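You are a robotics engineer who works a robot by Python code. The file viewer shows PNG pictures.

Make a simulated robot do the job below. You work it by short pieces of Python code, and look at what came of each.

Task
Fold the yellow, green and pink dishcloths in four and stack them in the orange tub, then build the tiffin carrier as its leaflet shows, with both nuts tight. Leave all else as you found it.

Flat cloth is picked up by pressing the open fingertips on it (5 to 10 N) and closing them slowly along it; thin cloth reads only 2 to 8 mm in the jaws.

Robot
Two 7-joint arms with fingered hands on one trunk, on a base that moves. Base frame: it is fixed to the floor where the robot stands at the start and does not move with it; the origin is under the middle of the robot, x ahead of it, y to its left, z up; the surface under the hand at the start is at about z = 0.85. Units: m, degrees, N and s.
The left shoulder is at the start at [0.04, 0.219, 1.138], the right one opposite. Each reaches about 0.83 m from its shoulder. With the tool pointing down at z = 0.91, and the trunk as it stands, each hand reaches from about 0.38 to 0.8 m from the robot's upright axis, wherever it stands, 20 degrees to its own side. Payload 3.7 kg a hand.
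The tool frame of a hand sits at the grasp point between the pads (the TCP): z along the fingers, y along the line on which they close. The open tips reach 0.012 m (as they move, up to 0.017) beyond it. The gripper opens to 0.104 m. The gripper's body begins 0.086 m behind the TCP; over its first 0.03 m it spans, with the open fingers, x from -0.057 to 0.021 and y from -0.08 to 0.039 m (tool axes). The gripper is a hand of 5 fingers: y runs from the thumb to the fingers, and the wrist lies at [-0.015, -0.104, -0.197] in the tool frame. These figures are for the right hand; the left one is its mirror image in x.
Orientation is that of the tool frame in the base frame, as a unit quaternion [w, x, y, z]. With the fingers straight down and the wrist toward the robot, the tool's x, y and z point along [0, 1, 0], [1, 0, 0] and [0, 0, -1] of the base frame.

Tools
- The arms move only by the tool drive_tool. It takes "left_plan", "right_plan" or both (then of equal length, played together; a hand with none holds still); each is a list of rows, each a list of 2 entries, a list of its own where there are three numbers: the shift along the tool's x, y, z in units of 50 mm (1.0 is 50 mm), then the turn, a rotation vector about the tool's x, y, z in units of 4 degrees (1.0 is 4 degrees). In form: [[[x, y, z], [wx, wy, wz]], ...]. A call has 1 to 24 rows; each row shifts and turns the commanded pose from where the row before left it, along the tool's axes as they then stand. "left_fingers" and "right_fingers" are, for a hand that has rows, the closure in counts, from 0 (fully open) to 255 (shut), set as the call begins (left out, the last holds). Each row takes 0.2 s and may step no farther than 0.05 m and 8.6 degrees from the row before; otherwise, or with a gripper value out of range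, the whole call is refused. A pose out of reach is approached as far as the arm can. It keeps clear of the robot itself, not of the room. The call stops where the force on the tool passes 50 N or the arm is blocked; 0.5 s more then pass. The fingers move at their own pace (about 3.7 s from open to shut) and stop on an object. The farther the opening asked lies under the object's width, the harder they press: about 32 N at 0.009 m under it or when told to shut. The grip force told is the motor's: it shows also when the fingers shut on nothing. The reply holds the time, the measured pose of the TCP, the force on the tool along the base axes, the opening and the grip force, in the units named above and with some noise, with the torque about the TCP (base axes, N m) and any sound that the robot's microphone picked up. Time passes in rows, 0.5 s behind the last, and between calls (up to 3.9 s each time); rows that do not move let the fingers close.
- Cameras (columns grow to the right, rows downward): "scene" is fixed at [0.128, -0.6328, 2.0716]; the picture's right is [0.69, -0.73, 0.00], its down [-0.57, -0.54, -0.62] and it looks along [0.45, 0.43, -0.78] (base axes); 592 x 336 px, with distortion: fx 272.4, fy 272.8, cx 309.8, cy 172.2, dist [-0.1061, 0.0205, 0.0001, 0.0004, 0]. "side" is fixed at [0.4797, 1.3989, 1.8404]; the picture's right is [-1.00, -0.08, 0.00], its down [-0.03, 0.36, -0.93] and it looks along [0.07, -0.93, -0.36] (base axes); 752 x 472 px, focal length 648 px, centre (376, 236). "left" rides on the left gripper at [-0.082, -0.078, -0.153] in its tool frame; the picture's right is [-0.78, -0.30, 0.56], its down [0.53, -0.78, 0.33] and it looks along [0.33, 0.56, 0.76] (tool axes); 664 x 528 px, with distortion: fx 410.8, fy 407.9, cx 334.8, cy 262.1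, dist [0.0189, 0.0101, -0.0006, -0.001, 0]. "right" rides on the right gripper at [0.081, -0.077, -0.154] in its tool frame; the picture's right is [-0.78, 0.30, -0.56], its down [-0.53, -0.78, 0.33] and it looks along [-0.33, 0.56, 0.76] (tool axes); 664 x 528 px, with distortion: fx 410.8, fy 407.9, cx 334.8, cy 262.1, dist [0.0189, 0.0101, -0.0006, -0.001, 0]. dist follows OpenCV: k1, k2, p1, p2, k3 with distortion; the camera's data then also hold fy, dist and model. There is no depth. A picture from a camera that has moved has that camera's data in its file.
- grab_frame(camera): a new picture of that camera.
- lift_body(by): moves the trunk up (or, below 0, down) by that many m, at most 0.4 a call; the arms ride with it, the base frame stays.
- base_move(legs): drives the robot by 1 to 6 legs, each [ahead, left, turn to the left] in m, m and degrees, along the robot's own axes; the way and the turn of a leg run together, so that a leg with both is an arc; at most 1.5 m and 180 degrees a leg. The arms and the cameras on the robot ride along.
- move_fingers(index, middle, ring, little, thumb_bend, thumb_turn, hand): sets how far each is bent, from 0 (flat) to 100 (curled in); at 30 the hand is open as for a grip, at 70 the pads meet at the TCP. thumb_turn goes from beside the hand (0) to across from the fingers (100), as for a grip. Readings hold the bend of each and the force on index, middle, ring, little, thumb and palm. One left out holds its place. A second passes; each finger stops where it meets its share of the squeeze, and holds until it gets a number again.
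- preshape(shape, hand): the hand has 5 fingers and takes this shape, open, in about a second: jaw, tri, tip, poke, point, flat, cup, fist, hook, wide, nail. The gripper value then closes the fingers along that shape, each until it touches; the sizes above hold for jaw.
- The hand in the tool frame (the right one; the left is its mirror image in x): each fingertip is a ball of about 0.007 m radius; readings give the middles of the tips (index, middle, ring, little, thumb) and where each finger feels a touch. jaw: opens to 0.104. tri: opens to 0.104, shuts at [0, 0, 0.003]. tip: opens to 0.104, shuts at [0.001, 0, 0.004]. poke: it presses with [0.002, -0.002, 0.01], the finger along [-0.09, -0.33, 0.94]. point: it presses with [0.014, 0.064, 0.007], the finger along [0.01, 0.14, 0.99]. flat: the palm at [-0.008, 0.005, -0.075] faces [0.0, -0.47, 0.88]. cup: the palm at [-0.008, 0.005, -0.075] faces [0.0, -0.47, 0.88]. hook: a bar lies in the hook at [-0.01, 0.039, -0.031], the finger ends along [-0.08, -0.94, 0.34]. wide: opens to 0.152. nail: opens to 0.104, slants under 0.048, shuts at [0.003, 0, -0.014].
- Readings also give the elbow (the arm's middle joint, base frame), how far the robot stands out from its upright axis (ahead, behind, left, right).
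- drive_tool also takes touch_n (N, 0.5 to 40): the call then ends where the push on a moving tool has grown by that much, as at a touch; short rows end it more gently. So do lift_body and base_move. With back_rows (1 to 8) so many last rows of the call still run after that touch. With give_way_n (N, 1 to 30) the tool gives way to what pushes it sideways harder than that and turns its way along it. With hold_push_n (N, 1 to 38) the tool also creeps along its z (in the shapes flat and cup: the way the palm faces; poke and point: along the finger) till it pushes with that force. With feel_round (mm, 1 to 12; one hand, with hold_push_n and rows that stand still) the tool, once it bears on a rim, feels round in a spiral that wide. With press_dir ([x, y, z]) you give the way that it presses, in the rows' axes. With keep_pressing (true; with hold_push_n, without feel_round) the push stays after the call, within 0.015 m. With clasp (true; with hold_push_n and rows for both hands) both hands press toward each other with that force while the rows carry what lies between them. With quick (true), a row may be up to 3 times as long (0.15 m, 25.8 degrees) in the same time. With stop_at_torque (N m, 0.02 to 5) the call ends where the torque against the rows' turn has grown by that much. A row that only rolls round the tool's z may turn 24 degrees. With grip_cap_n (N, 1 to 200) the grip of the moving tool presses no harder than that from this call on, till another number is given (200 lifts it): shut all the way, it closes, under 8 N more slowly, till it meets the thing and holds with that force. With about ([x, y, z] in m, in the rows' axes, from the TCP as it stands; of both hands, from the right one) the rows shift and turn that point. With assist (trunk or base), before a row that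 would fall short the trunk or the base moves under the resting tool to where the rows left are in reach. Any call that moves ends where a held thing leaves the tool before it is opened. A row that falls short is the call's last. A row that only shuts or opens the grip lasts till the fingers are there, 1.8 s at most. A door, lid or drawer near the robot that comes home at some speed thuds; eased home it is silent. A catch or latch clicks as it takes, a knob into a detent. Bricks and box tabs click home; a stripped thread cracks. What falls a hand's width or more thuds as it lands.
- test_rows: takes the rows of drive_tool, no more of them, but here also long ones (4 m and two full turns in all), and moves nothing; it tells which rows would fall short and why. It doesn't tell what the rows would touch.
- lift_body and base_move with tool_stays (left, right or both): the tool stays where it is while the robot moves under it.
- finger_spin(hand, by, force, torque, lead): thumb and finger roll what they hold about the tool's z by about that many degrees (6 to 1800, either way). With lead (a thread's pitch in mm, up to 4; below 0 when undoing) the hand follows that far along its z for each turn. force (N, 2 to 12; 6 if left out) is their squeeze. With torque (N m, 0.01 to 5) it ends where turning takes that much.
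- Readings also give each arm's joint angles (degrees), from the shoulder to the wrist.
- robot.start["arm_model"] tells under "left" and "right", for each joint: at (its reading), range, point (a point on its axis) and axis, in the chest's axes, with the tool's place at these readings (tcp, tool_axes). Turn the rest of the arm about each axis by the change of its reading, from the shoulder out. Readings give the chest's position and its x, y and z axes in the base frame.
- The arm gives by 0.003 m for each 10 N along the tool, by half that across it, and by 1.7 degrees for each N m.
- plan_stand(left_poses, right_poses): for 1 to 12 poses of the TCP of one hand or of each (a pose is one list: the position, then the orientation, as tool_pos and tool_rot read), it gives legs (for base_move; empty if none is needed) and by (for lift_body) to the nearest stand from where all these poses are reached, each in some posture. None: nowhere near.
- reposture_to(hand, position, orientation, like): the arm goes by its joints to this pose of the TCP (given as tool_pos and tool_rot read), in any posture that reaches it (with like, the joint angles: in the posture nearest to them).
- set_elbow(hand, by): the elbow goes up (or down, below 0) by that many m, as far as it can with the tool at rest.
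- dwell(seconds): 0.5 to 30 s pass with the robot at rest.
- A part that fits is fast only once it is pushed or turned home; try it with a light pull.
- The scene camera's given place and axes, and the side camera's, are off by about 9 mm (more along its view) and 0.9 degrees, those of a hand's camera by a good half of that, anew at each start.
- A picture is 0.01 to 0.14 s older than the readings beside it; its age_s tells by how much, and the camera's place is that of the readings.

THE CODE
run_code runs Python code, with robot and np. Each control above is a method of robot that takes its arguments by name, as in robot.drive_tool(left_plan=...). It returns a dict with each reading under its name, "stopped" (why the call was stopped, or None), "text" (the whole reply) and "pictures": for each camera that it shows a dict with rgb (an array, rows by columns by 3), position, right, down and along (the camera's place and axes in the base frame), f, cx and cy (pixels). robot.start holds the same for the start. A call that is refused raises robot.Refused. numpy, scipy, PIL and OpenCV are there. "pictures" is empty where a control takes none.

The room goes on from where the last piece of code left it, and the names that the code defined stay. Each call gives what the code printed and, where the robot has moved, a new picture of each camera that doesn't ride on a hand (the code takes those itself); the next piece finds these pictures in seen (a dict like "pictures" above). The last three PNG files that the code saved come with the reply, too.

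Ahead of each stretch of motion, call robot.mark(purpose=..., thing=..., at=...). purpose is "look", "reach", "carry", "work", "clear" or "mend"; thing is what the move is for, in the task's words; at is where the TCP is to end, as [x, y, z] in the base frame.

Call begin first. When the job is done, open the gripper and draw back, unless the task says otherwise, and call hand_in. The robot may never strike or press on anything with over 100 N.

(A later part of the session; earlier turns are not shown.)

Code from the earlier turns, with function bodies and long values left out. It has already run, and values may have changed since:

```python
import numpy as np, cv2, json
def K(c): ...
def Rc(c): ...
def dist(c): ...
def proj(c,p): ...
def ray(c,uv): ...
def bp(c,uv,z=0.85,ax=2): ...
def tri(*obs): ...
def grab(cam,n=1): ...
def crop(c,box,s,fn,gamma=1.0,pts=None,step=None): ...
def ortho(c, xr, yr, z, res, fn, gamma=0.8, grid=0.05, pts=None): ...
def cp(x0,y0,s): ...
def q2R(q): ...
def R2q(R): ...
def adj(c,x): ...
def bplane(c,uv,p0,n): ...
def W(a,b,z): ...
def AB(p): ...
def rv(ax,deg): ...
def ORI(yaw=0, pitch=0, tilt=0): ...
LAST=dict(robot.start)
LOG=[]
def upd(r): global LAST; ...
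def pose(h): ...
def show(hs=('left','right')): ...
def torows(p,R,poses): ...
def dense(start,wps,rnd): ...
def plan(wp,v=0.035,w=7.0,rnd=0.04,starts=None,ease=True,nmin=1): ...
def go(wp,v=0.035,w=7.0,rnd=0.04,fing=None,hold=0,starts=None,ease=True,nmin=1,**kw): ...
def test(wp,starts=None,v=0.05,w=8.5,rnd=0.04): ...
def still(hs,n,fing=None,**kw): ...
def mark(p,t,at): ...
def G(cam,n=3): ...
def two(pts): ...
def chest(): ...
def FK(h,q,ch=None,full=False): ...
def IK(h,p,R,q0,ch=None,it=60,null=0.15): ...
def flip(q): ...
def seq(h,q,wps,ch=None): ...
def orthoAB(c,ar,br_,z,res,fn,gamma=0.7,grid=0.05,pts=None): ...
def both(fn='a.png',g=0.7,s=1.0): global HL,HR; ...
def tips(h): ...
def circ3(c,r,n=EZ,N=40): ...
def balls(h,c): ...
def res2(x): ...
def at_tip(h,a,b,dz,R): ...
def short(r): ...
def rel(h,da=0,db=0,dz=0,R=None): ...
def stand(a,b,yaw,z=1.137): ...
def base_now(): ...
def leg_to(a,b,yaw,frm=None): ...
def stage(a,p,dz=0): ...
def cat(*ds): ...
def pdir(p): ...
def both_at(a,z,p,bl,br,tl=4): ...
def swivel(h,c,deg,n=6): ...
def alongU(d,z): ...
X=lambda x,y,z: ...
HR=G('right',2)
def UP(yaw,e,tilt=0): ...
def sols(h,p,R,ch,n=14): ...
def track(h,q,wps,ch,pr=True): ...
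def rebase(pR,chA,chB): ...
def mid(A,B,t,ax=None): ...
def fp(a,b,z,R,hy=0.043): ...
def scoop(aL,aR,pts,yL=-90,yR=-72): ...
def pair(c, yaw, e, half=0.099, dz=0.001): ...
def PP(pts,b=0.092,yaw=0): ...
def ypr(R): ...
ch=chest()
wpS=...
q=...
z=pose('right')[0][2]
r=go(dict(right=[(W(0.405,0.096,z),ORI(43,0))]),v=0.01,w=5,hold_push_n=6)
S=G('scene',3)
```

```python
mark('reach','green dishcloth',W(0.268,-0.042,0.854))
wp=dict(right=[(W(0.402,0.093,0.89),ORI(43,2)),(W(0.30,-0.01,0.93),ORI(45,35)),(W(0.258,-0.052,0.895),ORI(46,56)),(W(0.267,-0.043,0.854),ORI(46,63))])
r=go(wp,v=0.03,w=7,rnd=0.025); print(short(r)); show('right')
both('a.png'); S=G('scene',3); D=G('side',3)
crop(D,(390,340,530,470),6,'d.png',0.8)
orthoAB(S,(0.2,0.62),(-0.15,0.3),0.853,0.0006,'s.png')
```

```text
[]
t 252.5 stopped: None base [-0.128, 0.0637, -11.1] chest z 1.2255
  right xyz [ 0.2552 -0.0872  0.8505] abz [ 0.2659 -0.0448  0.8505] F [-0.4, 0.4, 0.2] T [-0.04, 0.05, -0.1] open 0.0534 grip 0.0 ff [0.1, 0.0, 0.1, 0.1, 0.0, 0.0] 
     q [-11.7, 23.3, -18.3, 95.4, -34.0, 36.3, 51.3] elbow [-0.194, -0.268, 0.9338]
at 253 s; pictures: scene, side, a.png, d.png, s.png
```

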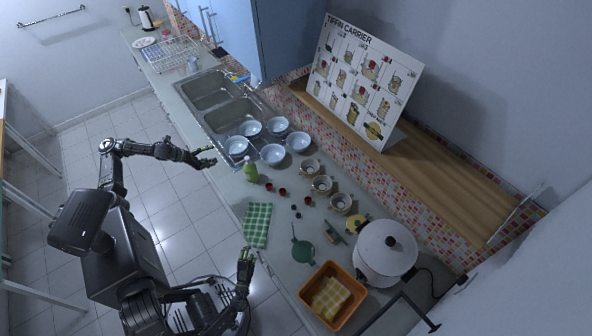

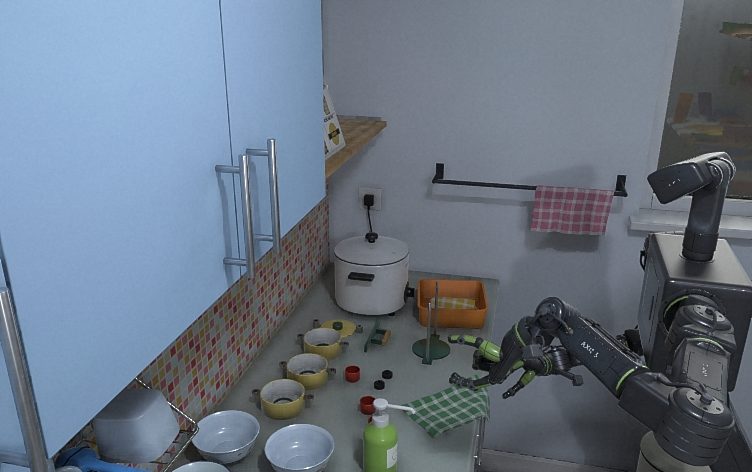

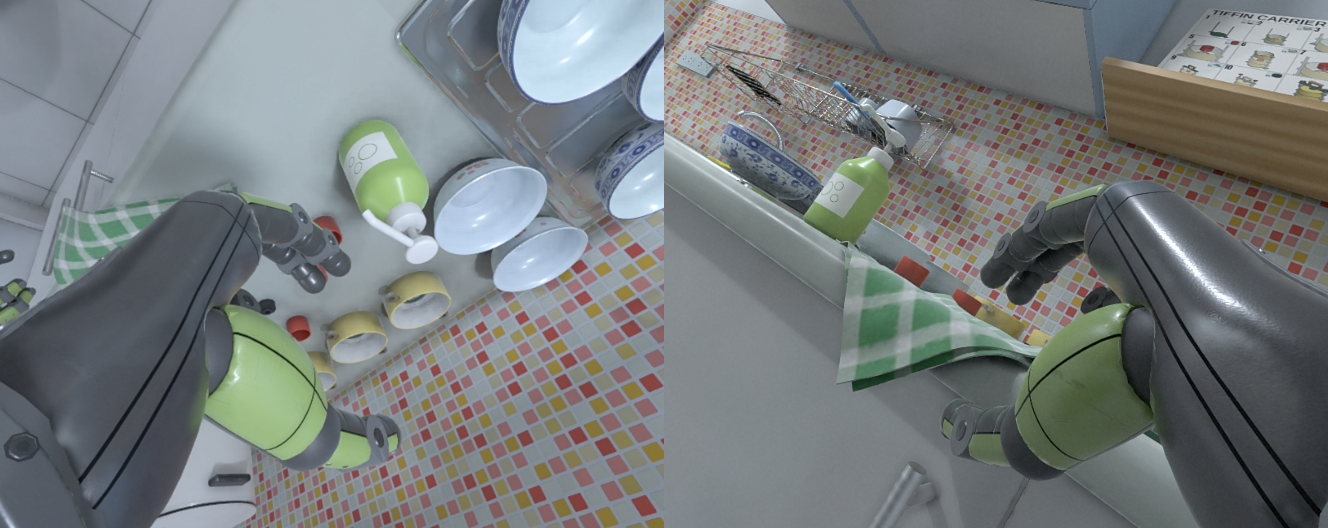

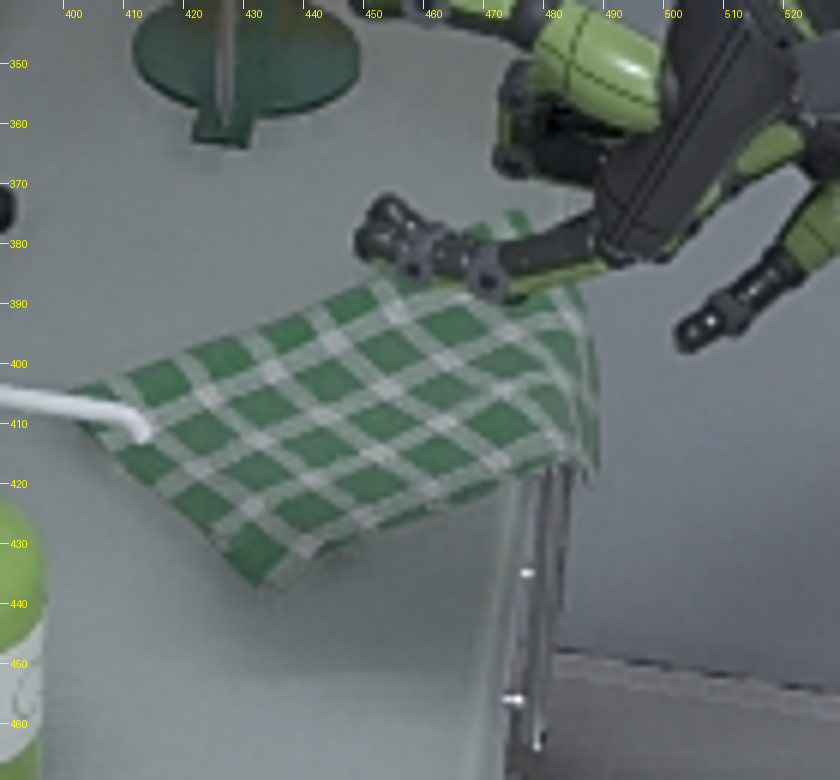

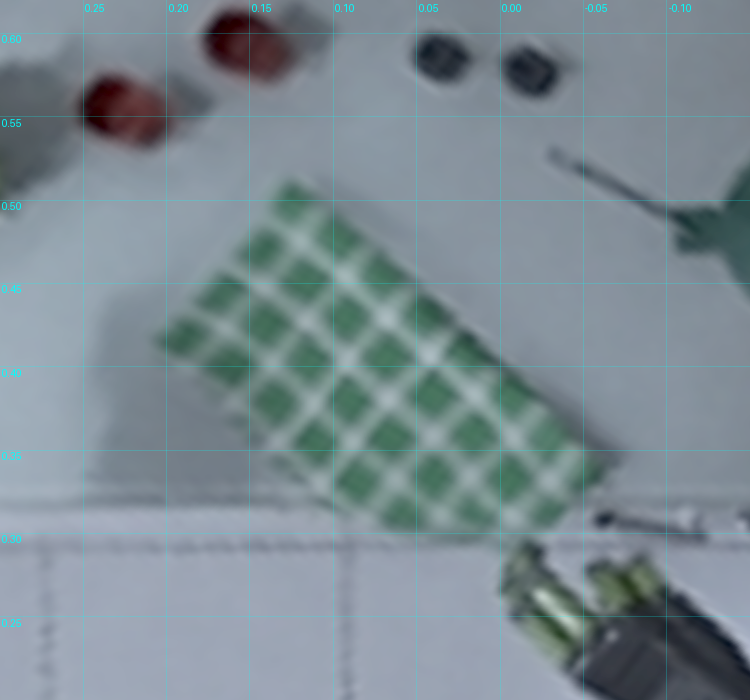

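```python
crop(HR,(150,220,430,480),3.6,'r.png',0.7)
for uvr,uvd in [((173,383),(489,417.5)),((190,390),(487,420))]:
    p,res=tri((HR,uvr),(D,uvd)); print(AB(p),res)
# end-edge plane: perpendicular to the strip axis
ax=W(np.cos(np.radians(48)),np.sin(np.radians(48)),0)
for uv in [(230,375),(260,368),(290,358),(320,351),(350,353),(368,358)]:
    print(uv,[np.round(AB(np.array(bplane(HR,uv,W(0.34,-0.06,0.86)+ax*d,ax)).reshape(-1,3)[0]),3) for d in (0,0.01)])
print(np.round([AB(t) for t in tips('right')],3))
crop(S,(225,190,290,275),12,'s.png',0.7)
```

```text
[0.2893 0.0242 0.7897] [0.0061 0.0061]
[0.2971 0.0223 0.7852] [0.0006 0.0006]
(230, 375) [array([ 0.279, -0.005,  0.809]), array([0.288, 0.   , 0.807])]
(260, 368) [array([ 0.287, -0.013,  0.819]), array([ 0.297, -0.008,  0.817])]
(290, 358) [array([ 0.296, -0.02 ,  0.83 ]), array([ 0.306, -0.016,  0.829])]
(320, 351) [array([ 0.306, -0.029,  0.842]), array([ 0.316, -0.025,  0.841])]
(350, 353) [array([ 0.318, -0.041,  0.849]), array([ 0.329, -0.037,  0.849])]
(368, 358) [array([ 0.327, -0.049,  0.852]), array([ 0.339, -0.045,  0.852])]
[[ 0.273 -0.025  0.879]
 [ 0.285 -0.036  0.88 ]
 [ 0.246 -0.1    0.869]
 [ 0.251 -0.112  0.872]
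 [ 0.257 -0.054  0.818]]
at 253 s; pictures: r.png, s.png
```

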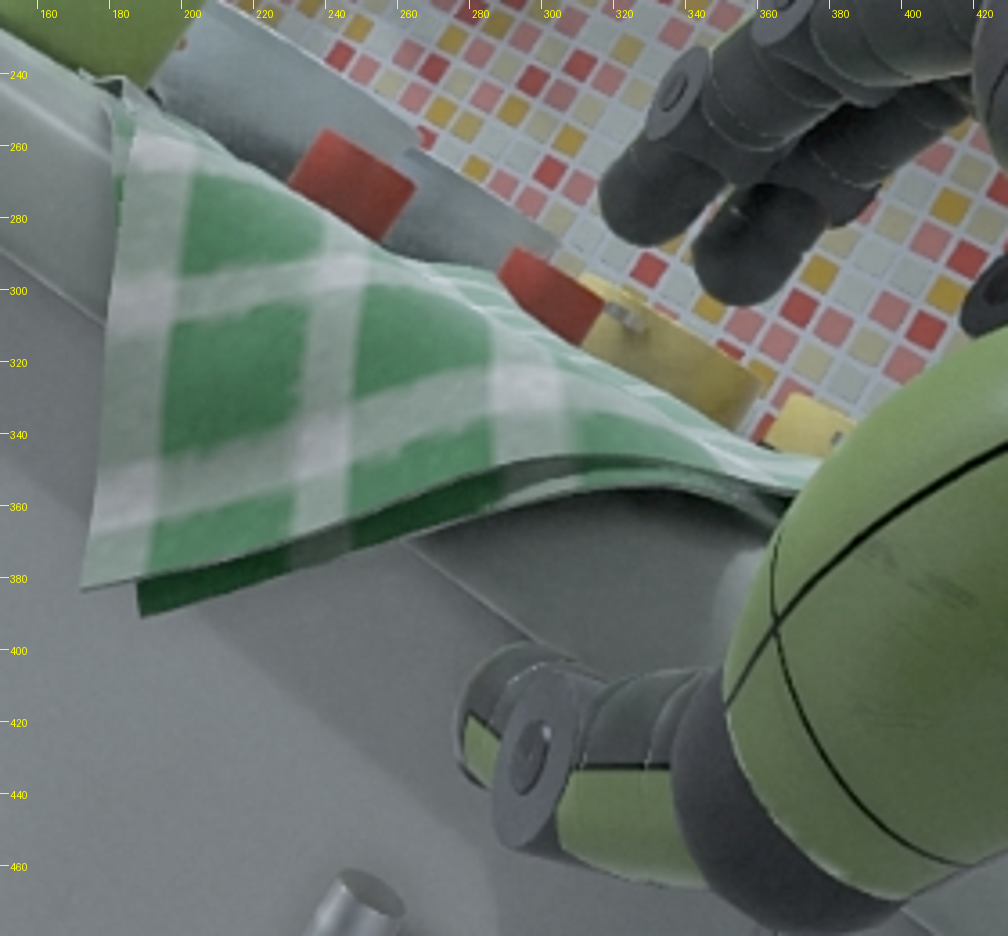

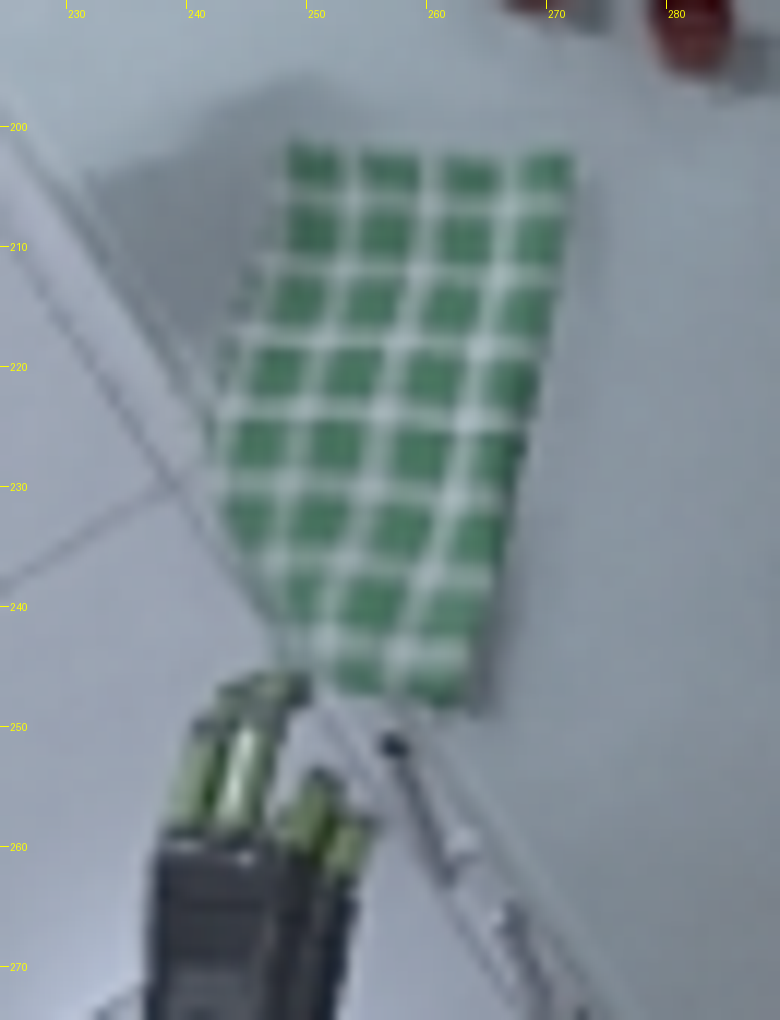

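```python
R=ORI(47,73)
r=go(dict(right=[(W(0.282,-0.029,0.845),ORI(47,70)),(W(0.3035,-0.007,0.845),R)]),v=0.015,w=5,rnd=0.01,fing={'right':105}); show('right'); print(np.round([AB(t) for t in tips('right')],3))
r=go(dict(right=[(W(0.302,-0.0085,0.884),R)]),v=0.01,fing={'right':175}); show('right'); print(np.round([AB(t) for t in tips('right')],3))
both('a.png'); S=G('scene',3); D=G('side',3)
crop(HR,(130,200,430,480),3.2,'r.png',0.7);crop(S,(225,190,290,275),10,'s.png',0.7)
```

```text
t 254.0 stopped: None base [-0.128, 0.0637, -11.1] chest z 1.2255
  right xyz [ 0.2989 -0.0554  0.8453] abz [ 0.3039 -0.0064  0.8453] F [-0.2, 0.2, 0.0] T [-0.02, 0.03, -0.08] open 0.0597 grip 0.0 ff [0.1, 0.0, 0.0, 0.0, 0.0, 0.0] 
     q [-2.7, 12.0, -17.9, 77.6, -30.9, 50.7, 42.7] elbow [-0.138, -0.218, 0.914]
[[ 0.307  0.011  0.88 ]
 [ 0.32  -0.001  0.88 ]
 [ 0.283 -0.064  0.854]
 [ 0.288 -0.076  0.856]
 [ 0.299 -0.012  0.806]]
t 255.4 stopped: None base [-0.128, 0.0637, -11.1] chest z 1.2255
  right xyz [ 0.2969 -0.0566  0.8835] abz [ 0.3021 -0.0079  0.8835] F [-0.1, 0.0, -0.1] T [-0.01, 0.03, -0.04] open 0.0338 grip 0.0 ff [0.0, 0.0, 0.0, 0.0, 0.0, 0.0] 
     q [-4.5, 15.2, -18.9, 88.0, -31.3, 43.3, 47.0] elbow [-0.15, -0.233, 0.918]
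[[ 0.302  0.006  0.905]
 [ 0.315 -0.006  0.904]
 [ 0.283 -0.064  0.893]
 [ 0.287 -0.079  0.894]
 [ 0.299 -0.01   0.86 ]]
at 256 s; pictures: scene, side, a.png, r.png, s.png
```

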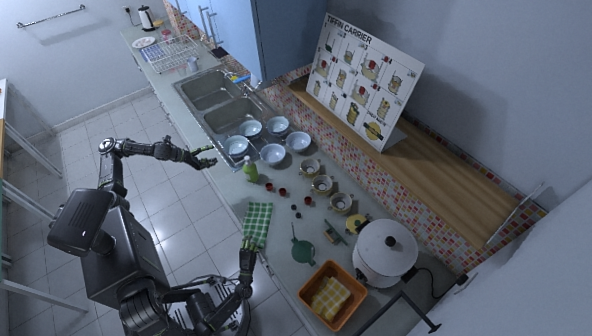

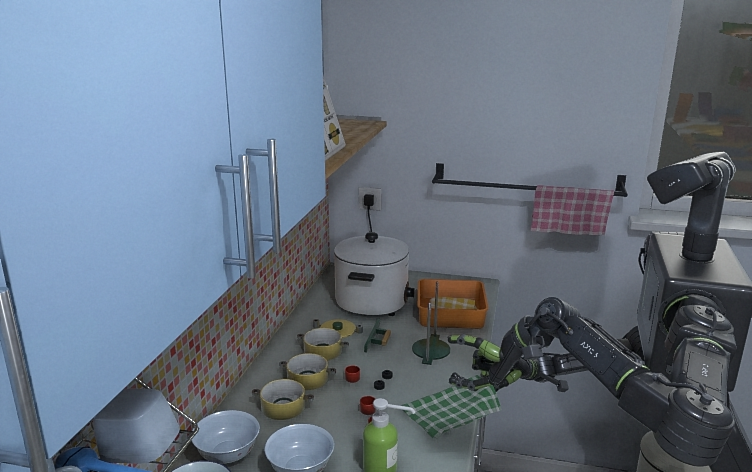

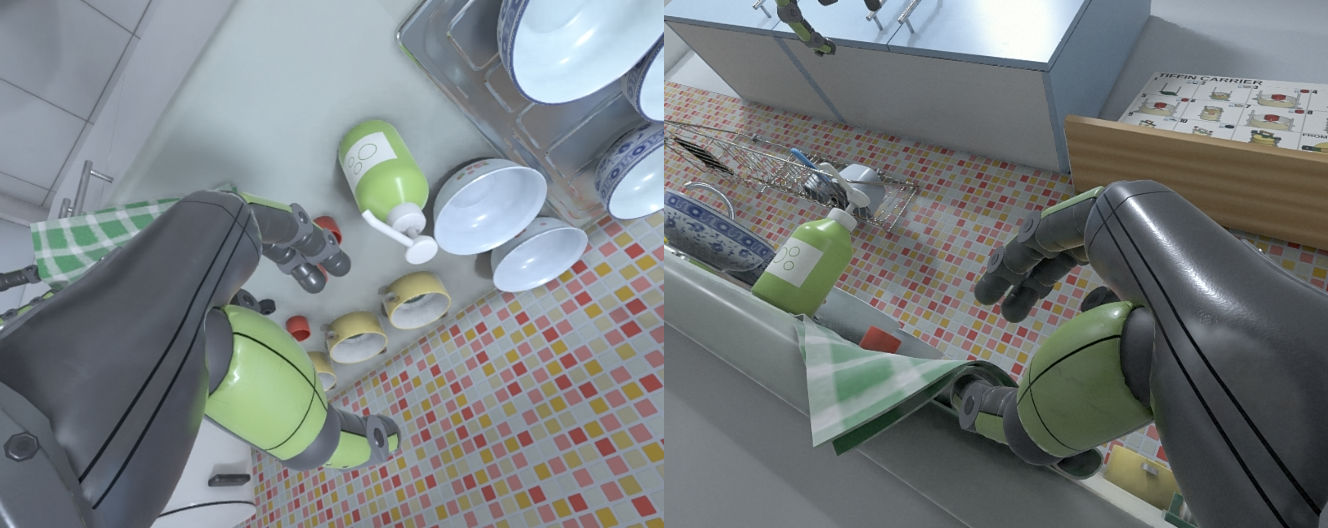

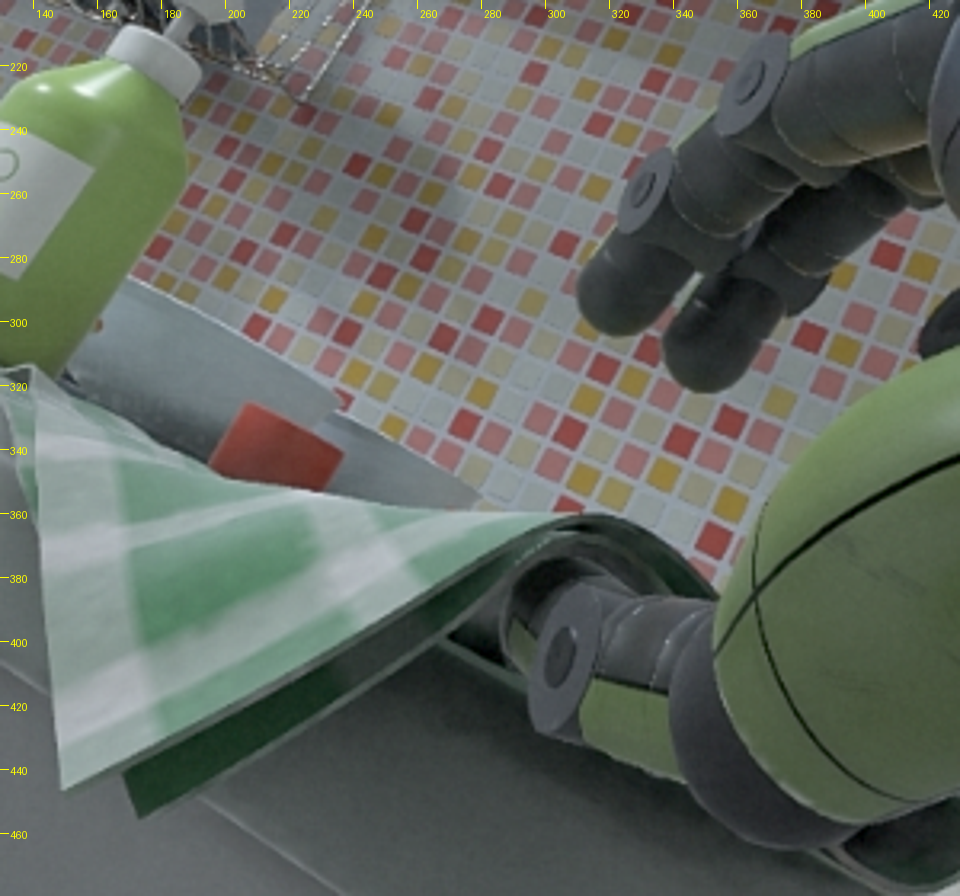

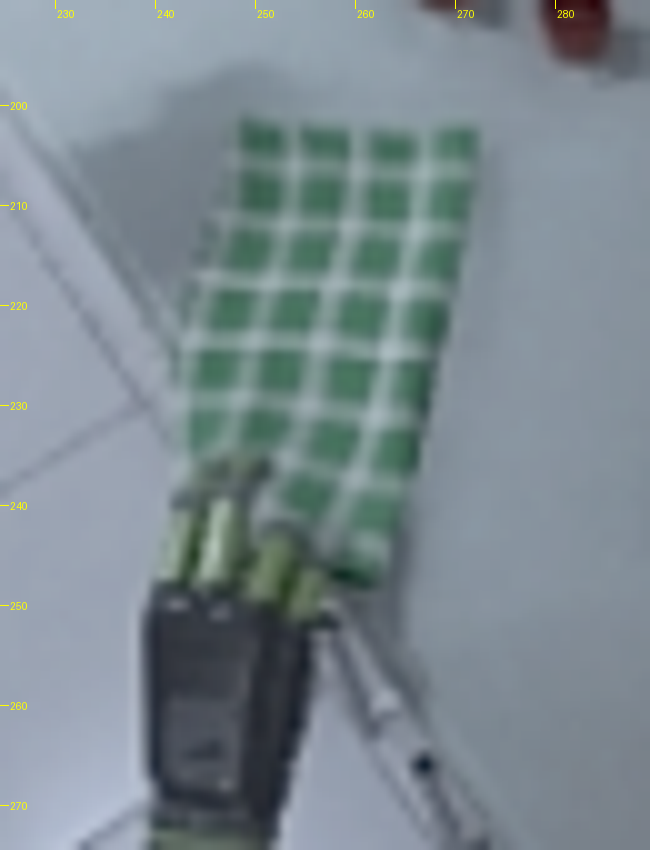

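```python
r=go(dict(right=[(W(0.3115,0.002,0.8855),R)]),v=0.008)
r=go(dict(right=[(W(0.3115,0.002,0.877),R)]),v=0.002,fing={'right':255},grip_cap_n=16,hold=3); show('right'); print(np.round([AB(t) for t in tips('right')],3))
both('a.png'); crop(HR,(130,200,430,480),3.2,'r.png',0.7)
```

```text
t 261.3 stopped: None base [-0.128, 0.0637, -11.1] chest z 1.2255
  right xyz [ 0.3078 -0.0483  0.8773] abz [0.3116 0.0021 0.8773] F [-0.2, 0.3, 0.3] T [-0.04, 0.06, -0.08] open 0.0 grip 15.9 ff [0.0, 0.1, 0.1, 0.1, 0.1, 0.0] 
     q [-2.5, 13.5, -19.7, 84.9, -31.7, 43.9, 45.6] elbow [-0.138, -0.226, 0.9148]
[[ 0.308  0.012  0.879]
 [ 0.321  0.002  0.877]
 [ 0.286 -0.062  0.893]
 [ 0.292 -0.072  0.893]
 [ 0.312  0.004  0.866]]
at 261 s; pictures: scene, side, a.png, r.png
```

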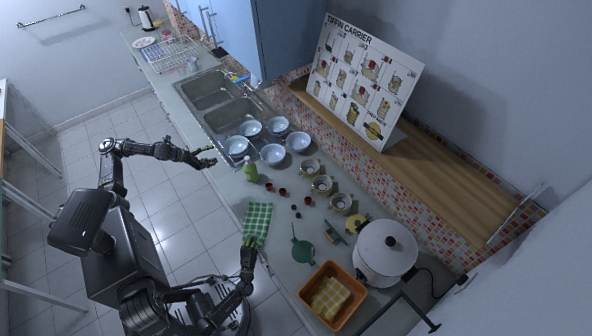

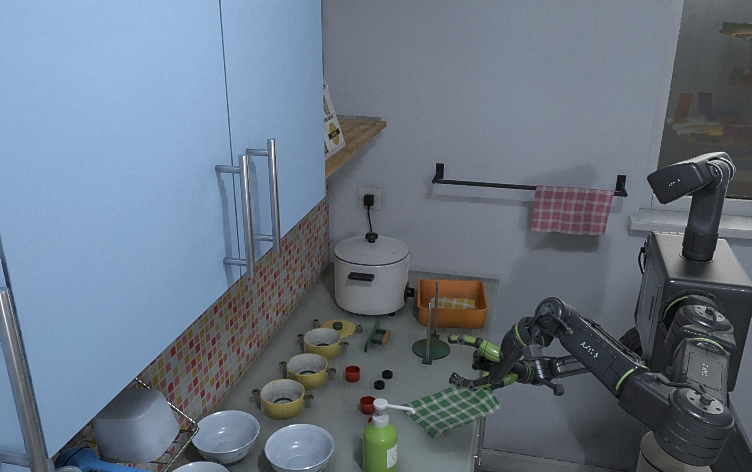

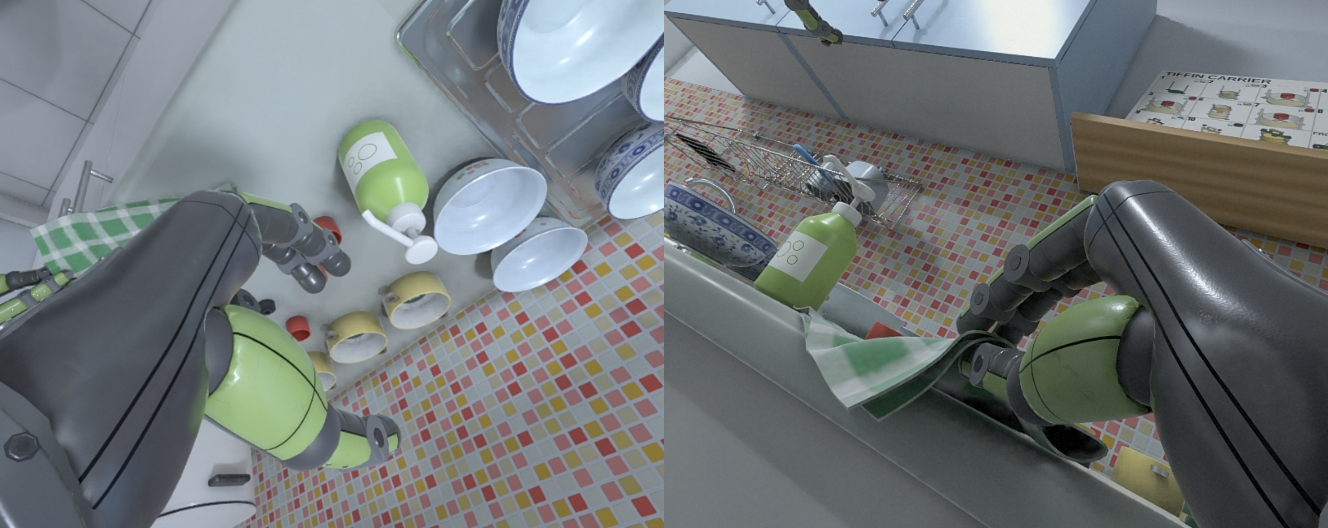

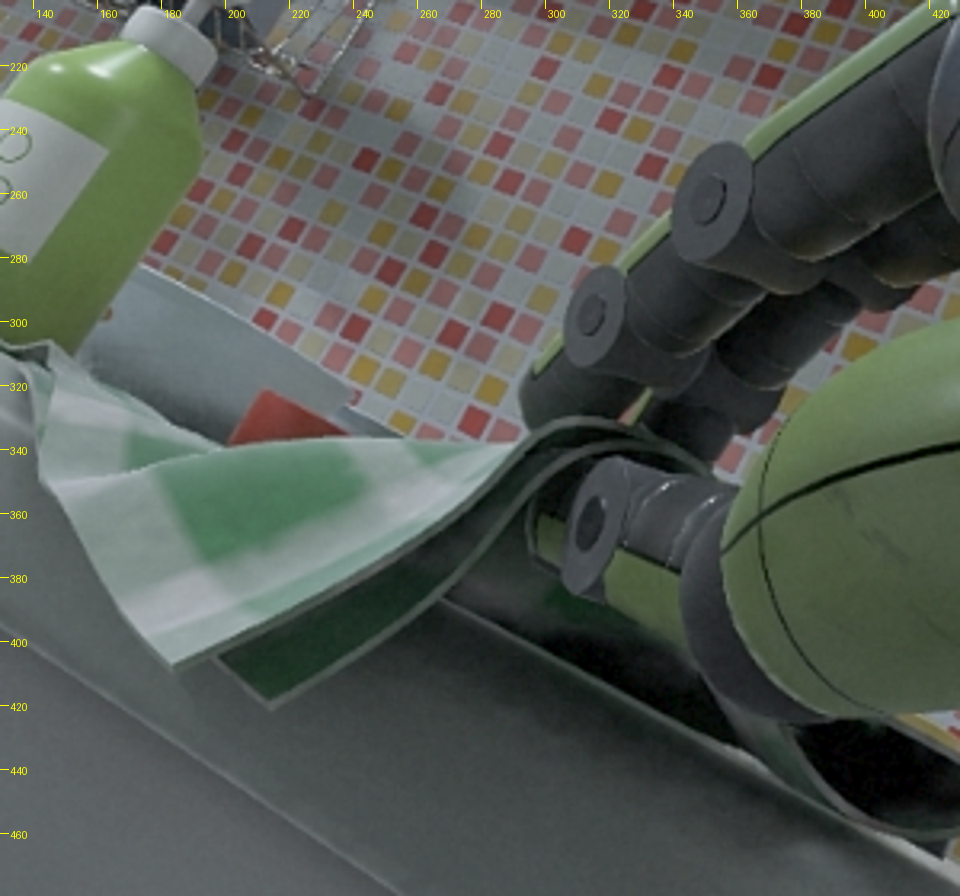

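```python
mark('carry','green dishcloth',X(0.31,-0.492,1.15))
wp=dict(right=[(W(0.335,0.027,0.97),ORI(46,55)),(W(0.375,0.05,1.13),ORI(36,22)),(W(0.365,-0.06,1.19),ORI(22,12)),(W(0.365,-0.30,1.19),ORI(12,8)),(X(0.308,-0.492,1.175),ORI(9.3,8)),(X(0.308,-0.492,1.135),ORI(9.3,8))])
r=go(wp,v=0.03,w=7,rnd=0.04,hold=4); print(short(r)); show('right')
both('a.png'); S=G('scene',3); D=G('side',3)
crop(D,(400,200,540,340),6,'d.png',0.8); crop(HR,(130,130,530,528),2.4,'r.png',0.7)
```

```text
[]
t 269.6 stopped: None base [-0.128, 0.0637, -11.1] chest z 1.2258
  right xyz [ 0.3076 -0.493   1.133 ] abz [ 0.3832 -0.4368  1.133 ] F [0.2, 0.2, 0.0] T [-0.05, 0.03, -0.01] open 0.0 grip 16.6 ff [0.1, 0.0, 0.0, 0.0, 0.1, 0.0] 
     q [89.1, 77.8, -72.4, 86.7, 90.7, -61.4, -2.5] elbow [-0.1049, -0.475, 1.2309]
at 270 s; pictures: scene, side, a.png, d.png, r.png
```

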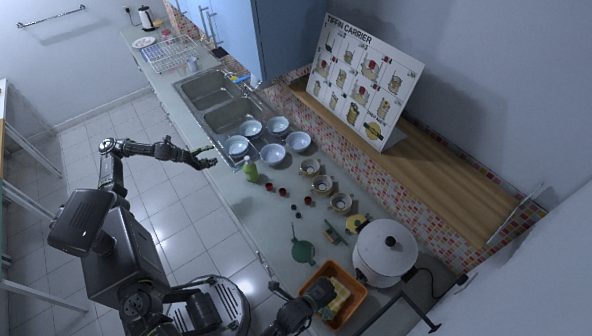

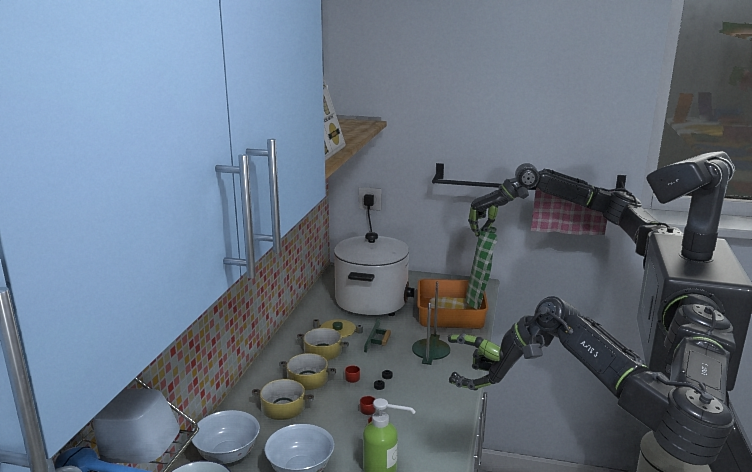

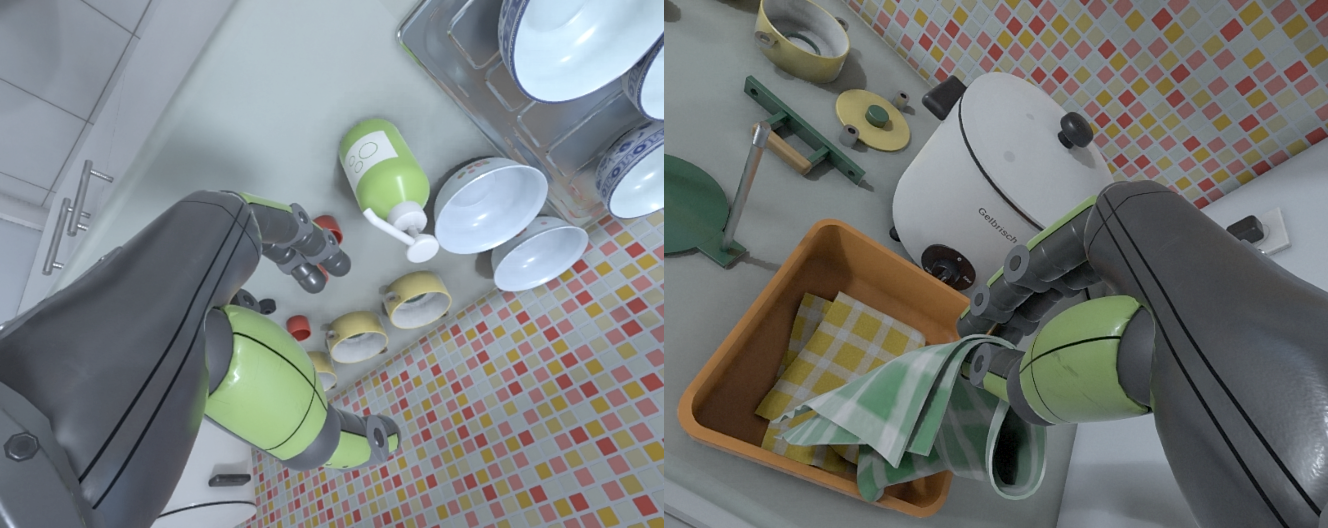

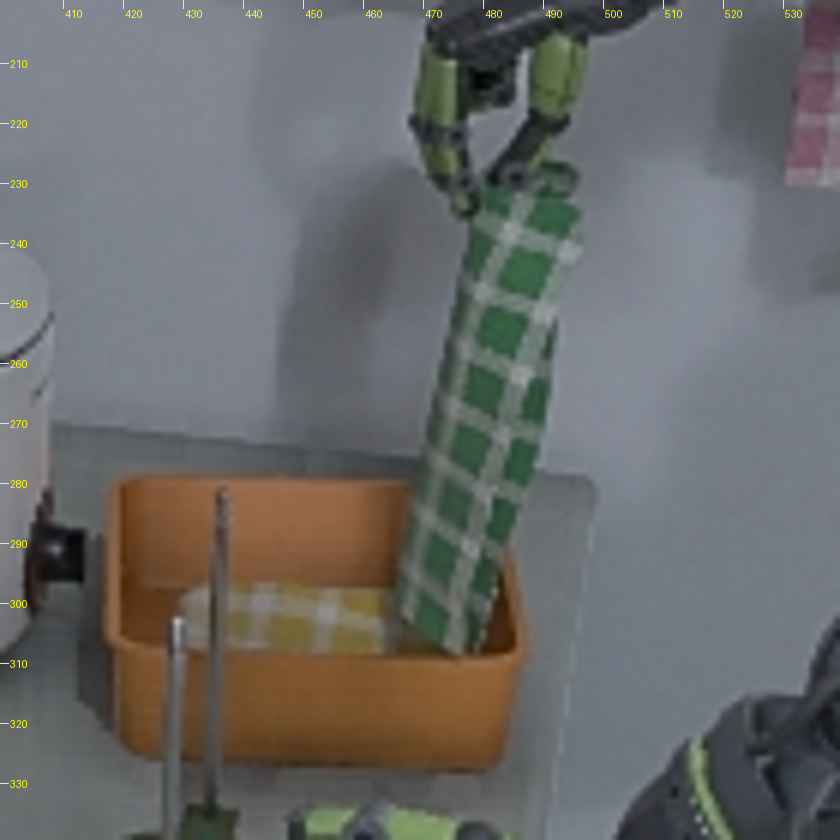

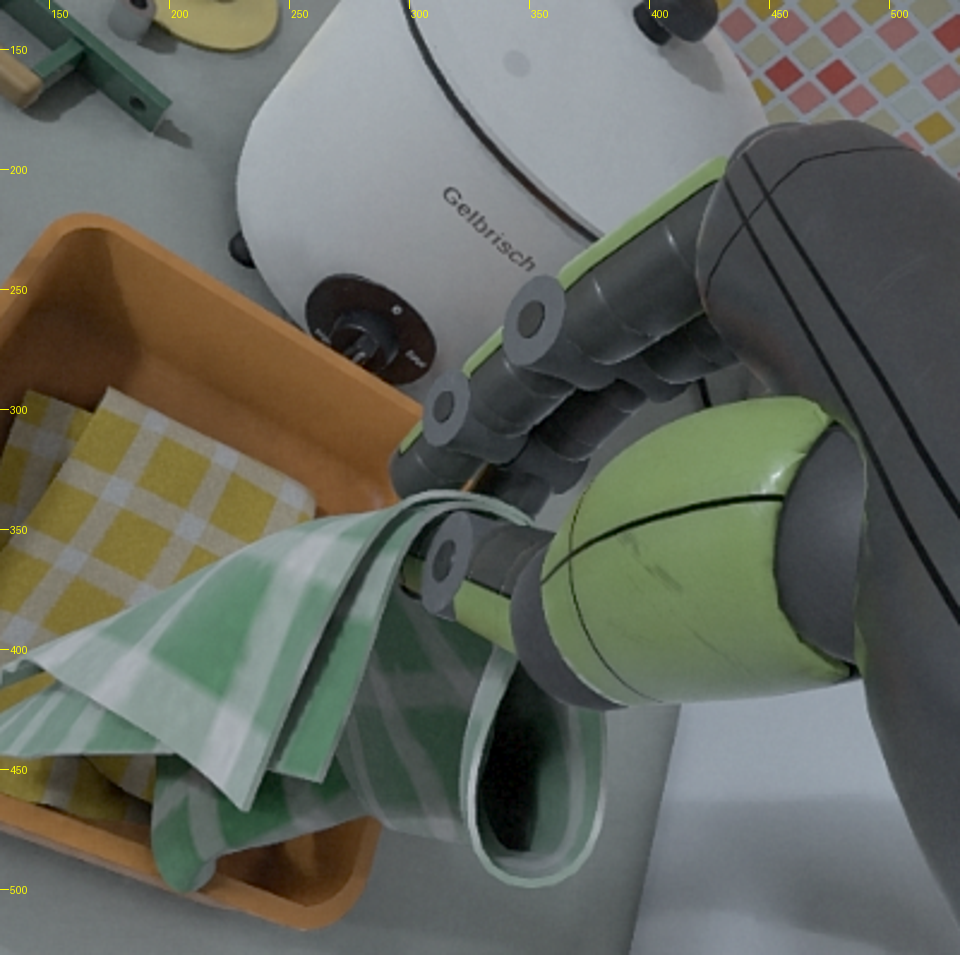

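```python
HR=G('right',3); S=G('scene',4); D=G('side',4)
crop(HR,(60,330,400,528),3.2,'r.png',0.65); crop(D,(455,215,510,320),10,'d.png',0.7); crop(S,(285,250,385,336),10,'s.png',0.7)
```

```text
at 270 s; pictures: r.png, d.png, s.png
```

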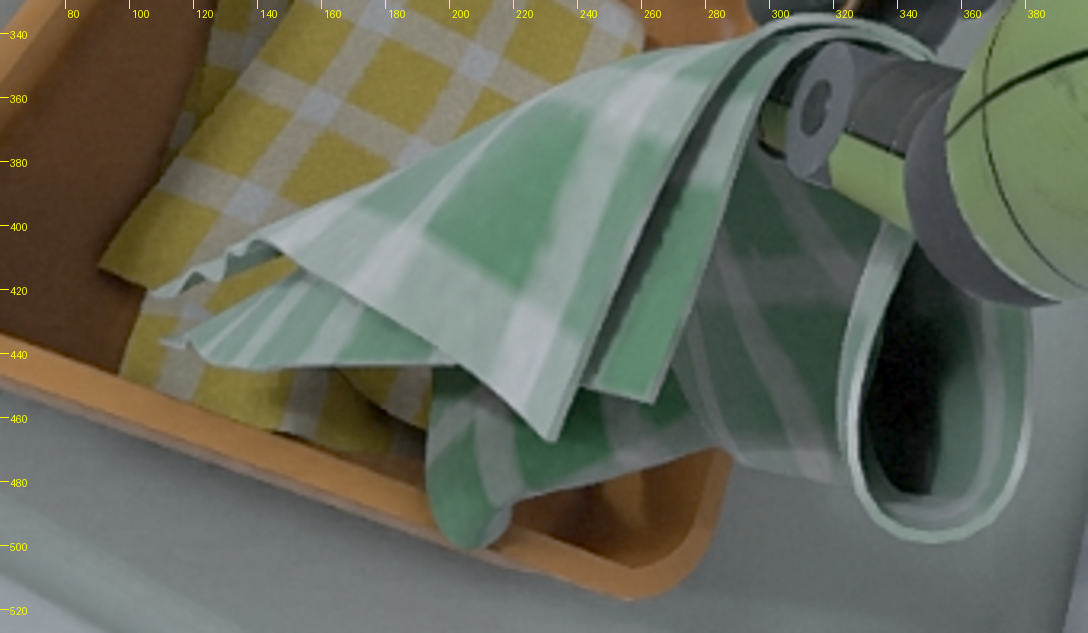

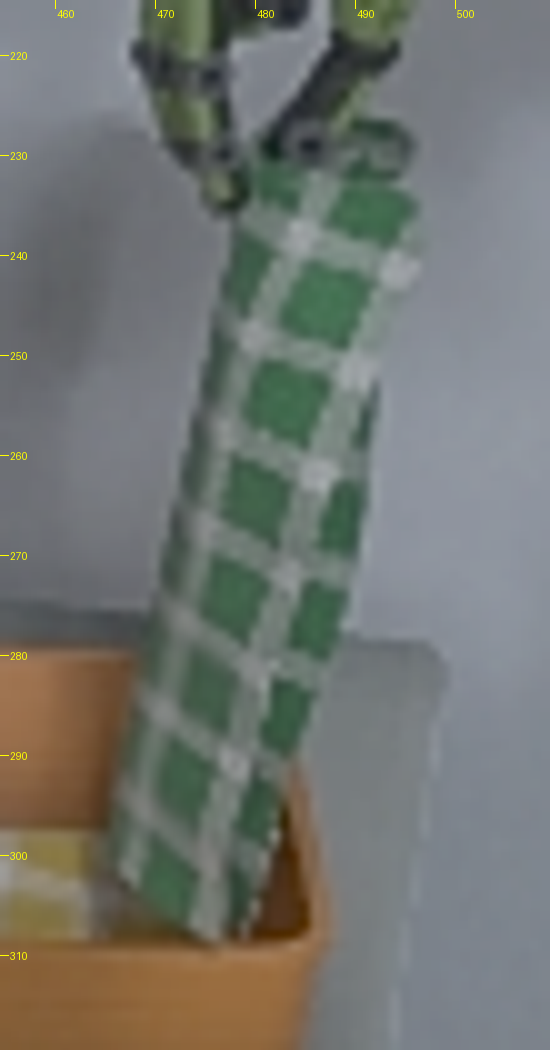

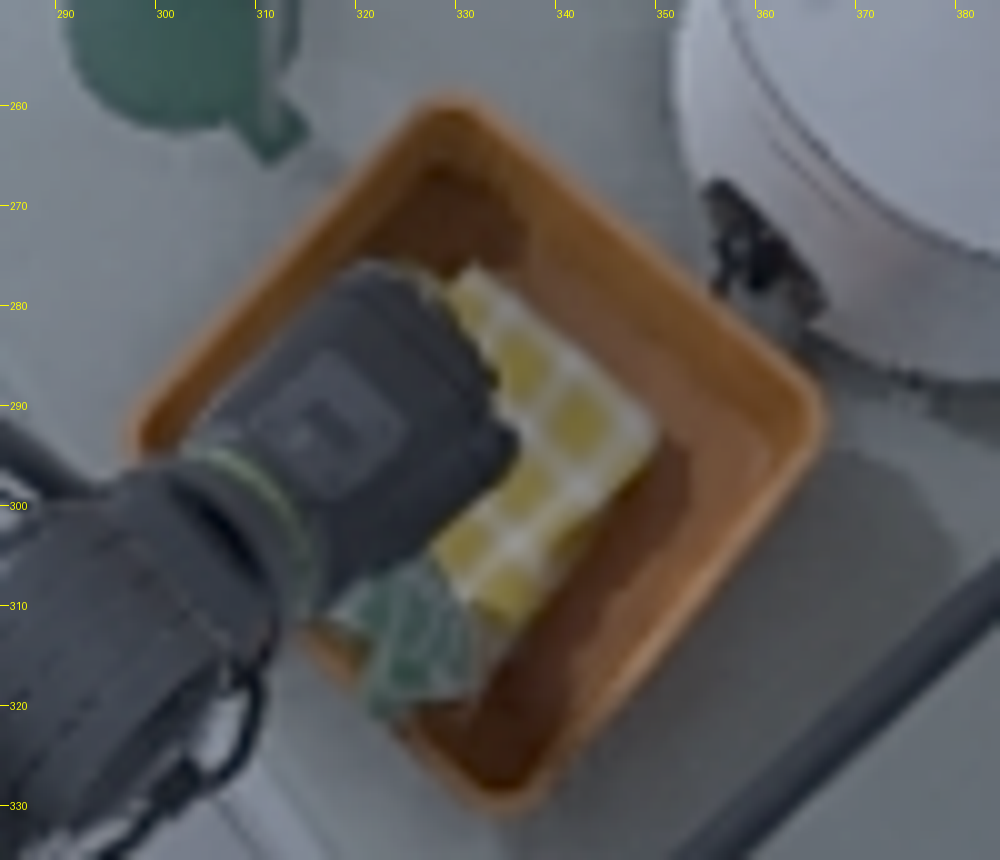

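```python
for a,b in [((105,420),(476,309)),((111,437),(479,308.5))]:
    print(tri((HR,a),(D,b)))
for z in (0.90,0.91,0.92):
    print(z,[np.round(bp(HR,uv,z)[0],3) for uv in [(105,420),(111,437),(206,501),(194,470),(217,492)]])
for a,b in [((232,467),(496,234.5)),((263,455),(493,232.5)),((355,498),(495,228))]:
    print(tri((HR,a),(D,b)))
print('yellow',[np.round(bp(HR,uv,z)[0],3) for uv,z in [((91,413),0.862),((96,446),0.856),((174,291),0.875),((259,335),0.88),((141,292),0.858),((180,470),0.858)]])
print('yellow scene',[np.round(bp(S,uv,z)[0],3) for uv,z in [((332,276),0.875),((350.5,292),0.88),((333,317),0.87)]])
print(np.round(bp(D,(466,301),-0.49,1),3))
```

```text
(array([ 0.3022, -0.4509,  0.8881]), array([0.0019, 0.0019]))
(array([ 0.2926, -0.4618,  0.885 ]), array([0.0011, 0.0011]))
0.9 [array([ 0.298, -0.449,  0.9  ]), array([ 0.288, -0.46 ,  0.9  ]), array([ 0.271, -0.55 ,  0.9  ]), array([ 0.288, -0.531,  0.9  ]), array([ 0.28 , -0.556,  0.9  ])]
0.91 [array([ 0.295, -0.448,  0.91 ]), array([ 0.286, -0.459,  0.91 ]), array([ 0.27 , -0.547,  0.91 ]), array([ 0.286, -0.528,  0.91 ]), array([ 0.278, -0.553,  0.91 ])]
0.92 [array([ 0.293, -0.448,  0.92 ]), array([ 0.284, -0.457,  0.92 ]), array([ 0.268, -0.543,  0.92 ]), array([ 0.284, -0.525,  0.92 ]), array([ 0.276, -0.549,  0.92 ])]
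(array([ 0.2513, -0.4733,  1.1316]), array([0.0056, 0.0056]))
(array([ 0.259 , -0.4826,  1.1335]), array([0.0065, 0.0065]))
(array([ 0.2534, -0.5219,  1.1358]), array([0.0022, 0.0022]))
yellow [array([ 0.307, -0.44 ,  0.862]), array([ 0.287, -0.458,  0.856]), array([ 0.438, -0.444,  0.875]), array([ 0.438, -0.546,  0.88 ]), array([ 0.428, -0.418,  0.858]), array([ 0.293, -0.532,  0.858])]
yellow scene [array([ 0.445, -0.445,  0.875]), array([ 0.445, -0.547,  0.88 ]), array([ 0.322, -0.558,  0.87 ])]
[[ 0.334 -0.49   0.896]]
at 270 s; pictures: none, as the robot has not moved
```

```python
mark('work','green dishcloth (second fold into the tub)',X(0.333,-0.492,1.133))
r=go(dict(right=[(X(0.333,-0.492,1.133),ORI(17,8))]),v=0.012,w=3,hold=3); show('right')
HR=G('right',3); S=G('scene',4); D=G('side',4)
crop(HR,(60,280,400,528),3.2,'r.png',0.65); crop(D,(445,215,505,320),9,'d.png',0.7); crop(S,(285,250,385,336),9,'s.png',0.7)
```

```text
t 271.6 stopped: None base [-0.128, 0.0637, -11.1] chest z 1.2255
  right xyz [ 0.3332 -0.4918  1.1328] abz [ 0.4083 -0.4315  1.1328] F [0.0, 0.3, 0.0] T [-0.06, 0.0, -0.03] open 0.0 grip 16.1 ff [0.0, 0.1, 0.0, 0.0, 0.1, 0.1] 
     q [91.7, 71.8, -74.9, 76.7, 97.8, -63.1, -15.3] elbow [-0.0721, -0.4711, 1.2351]
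at 275 s; pictures: scene, side, r.png, d.png, s.png
```

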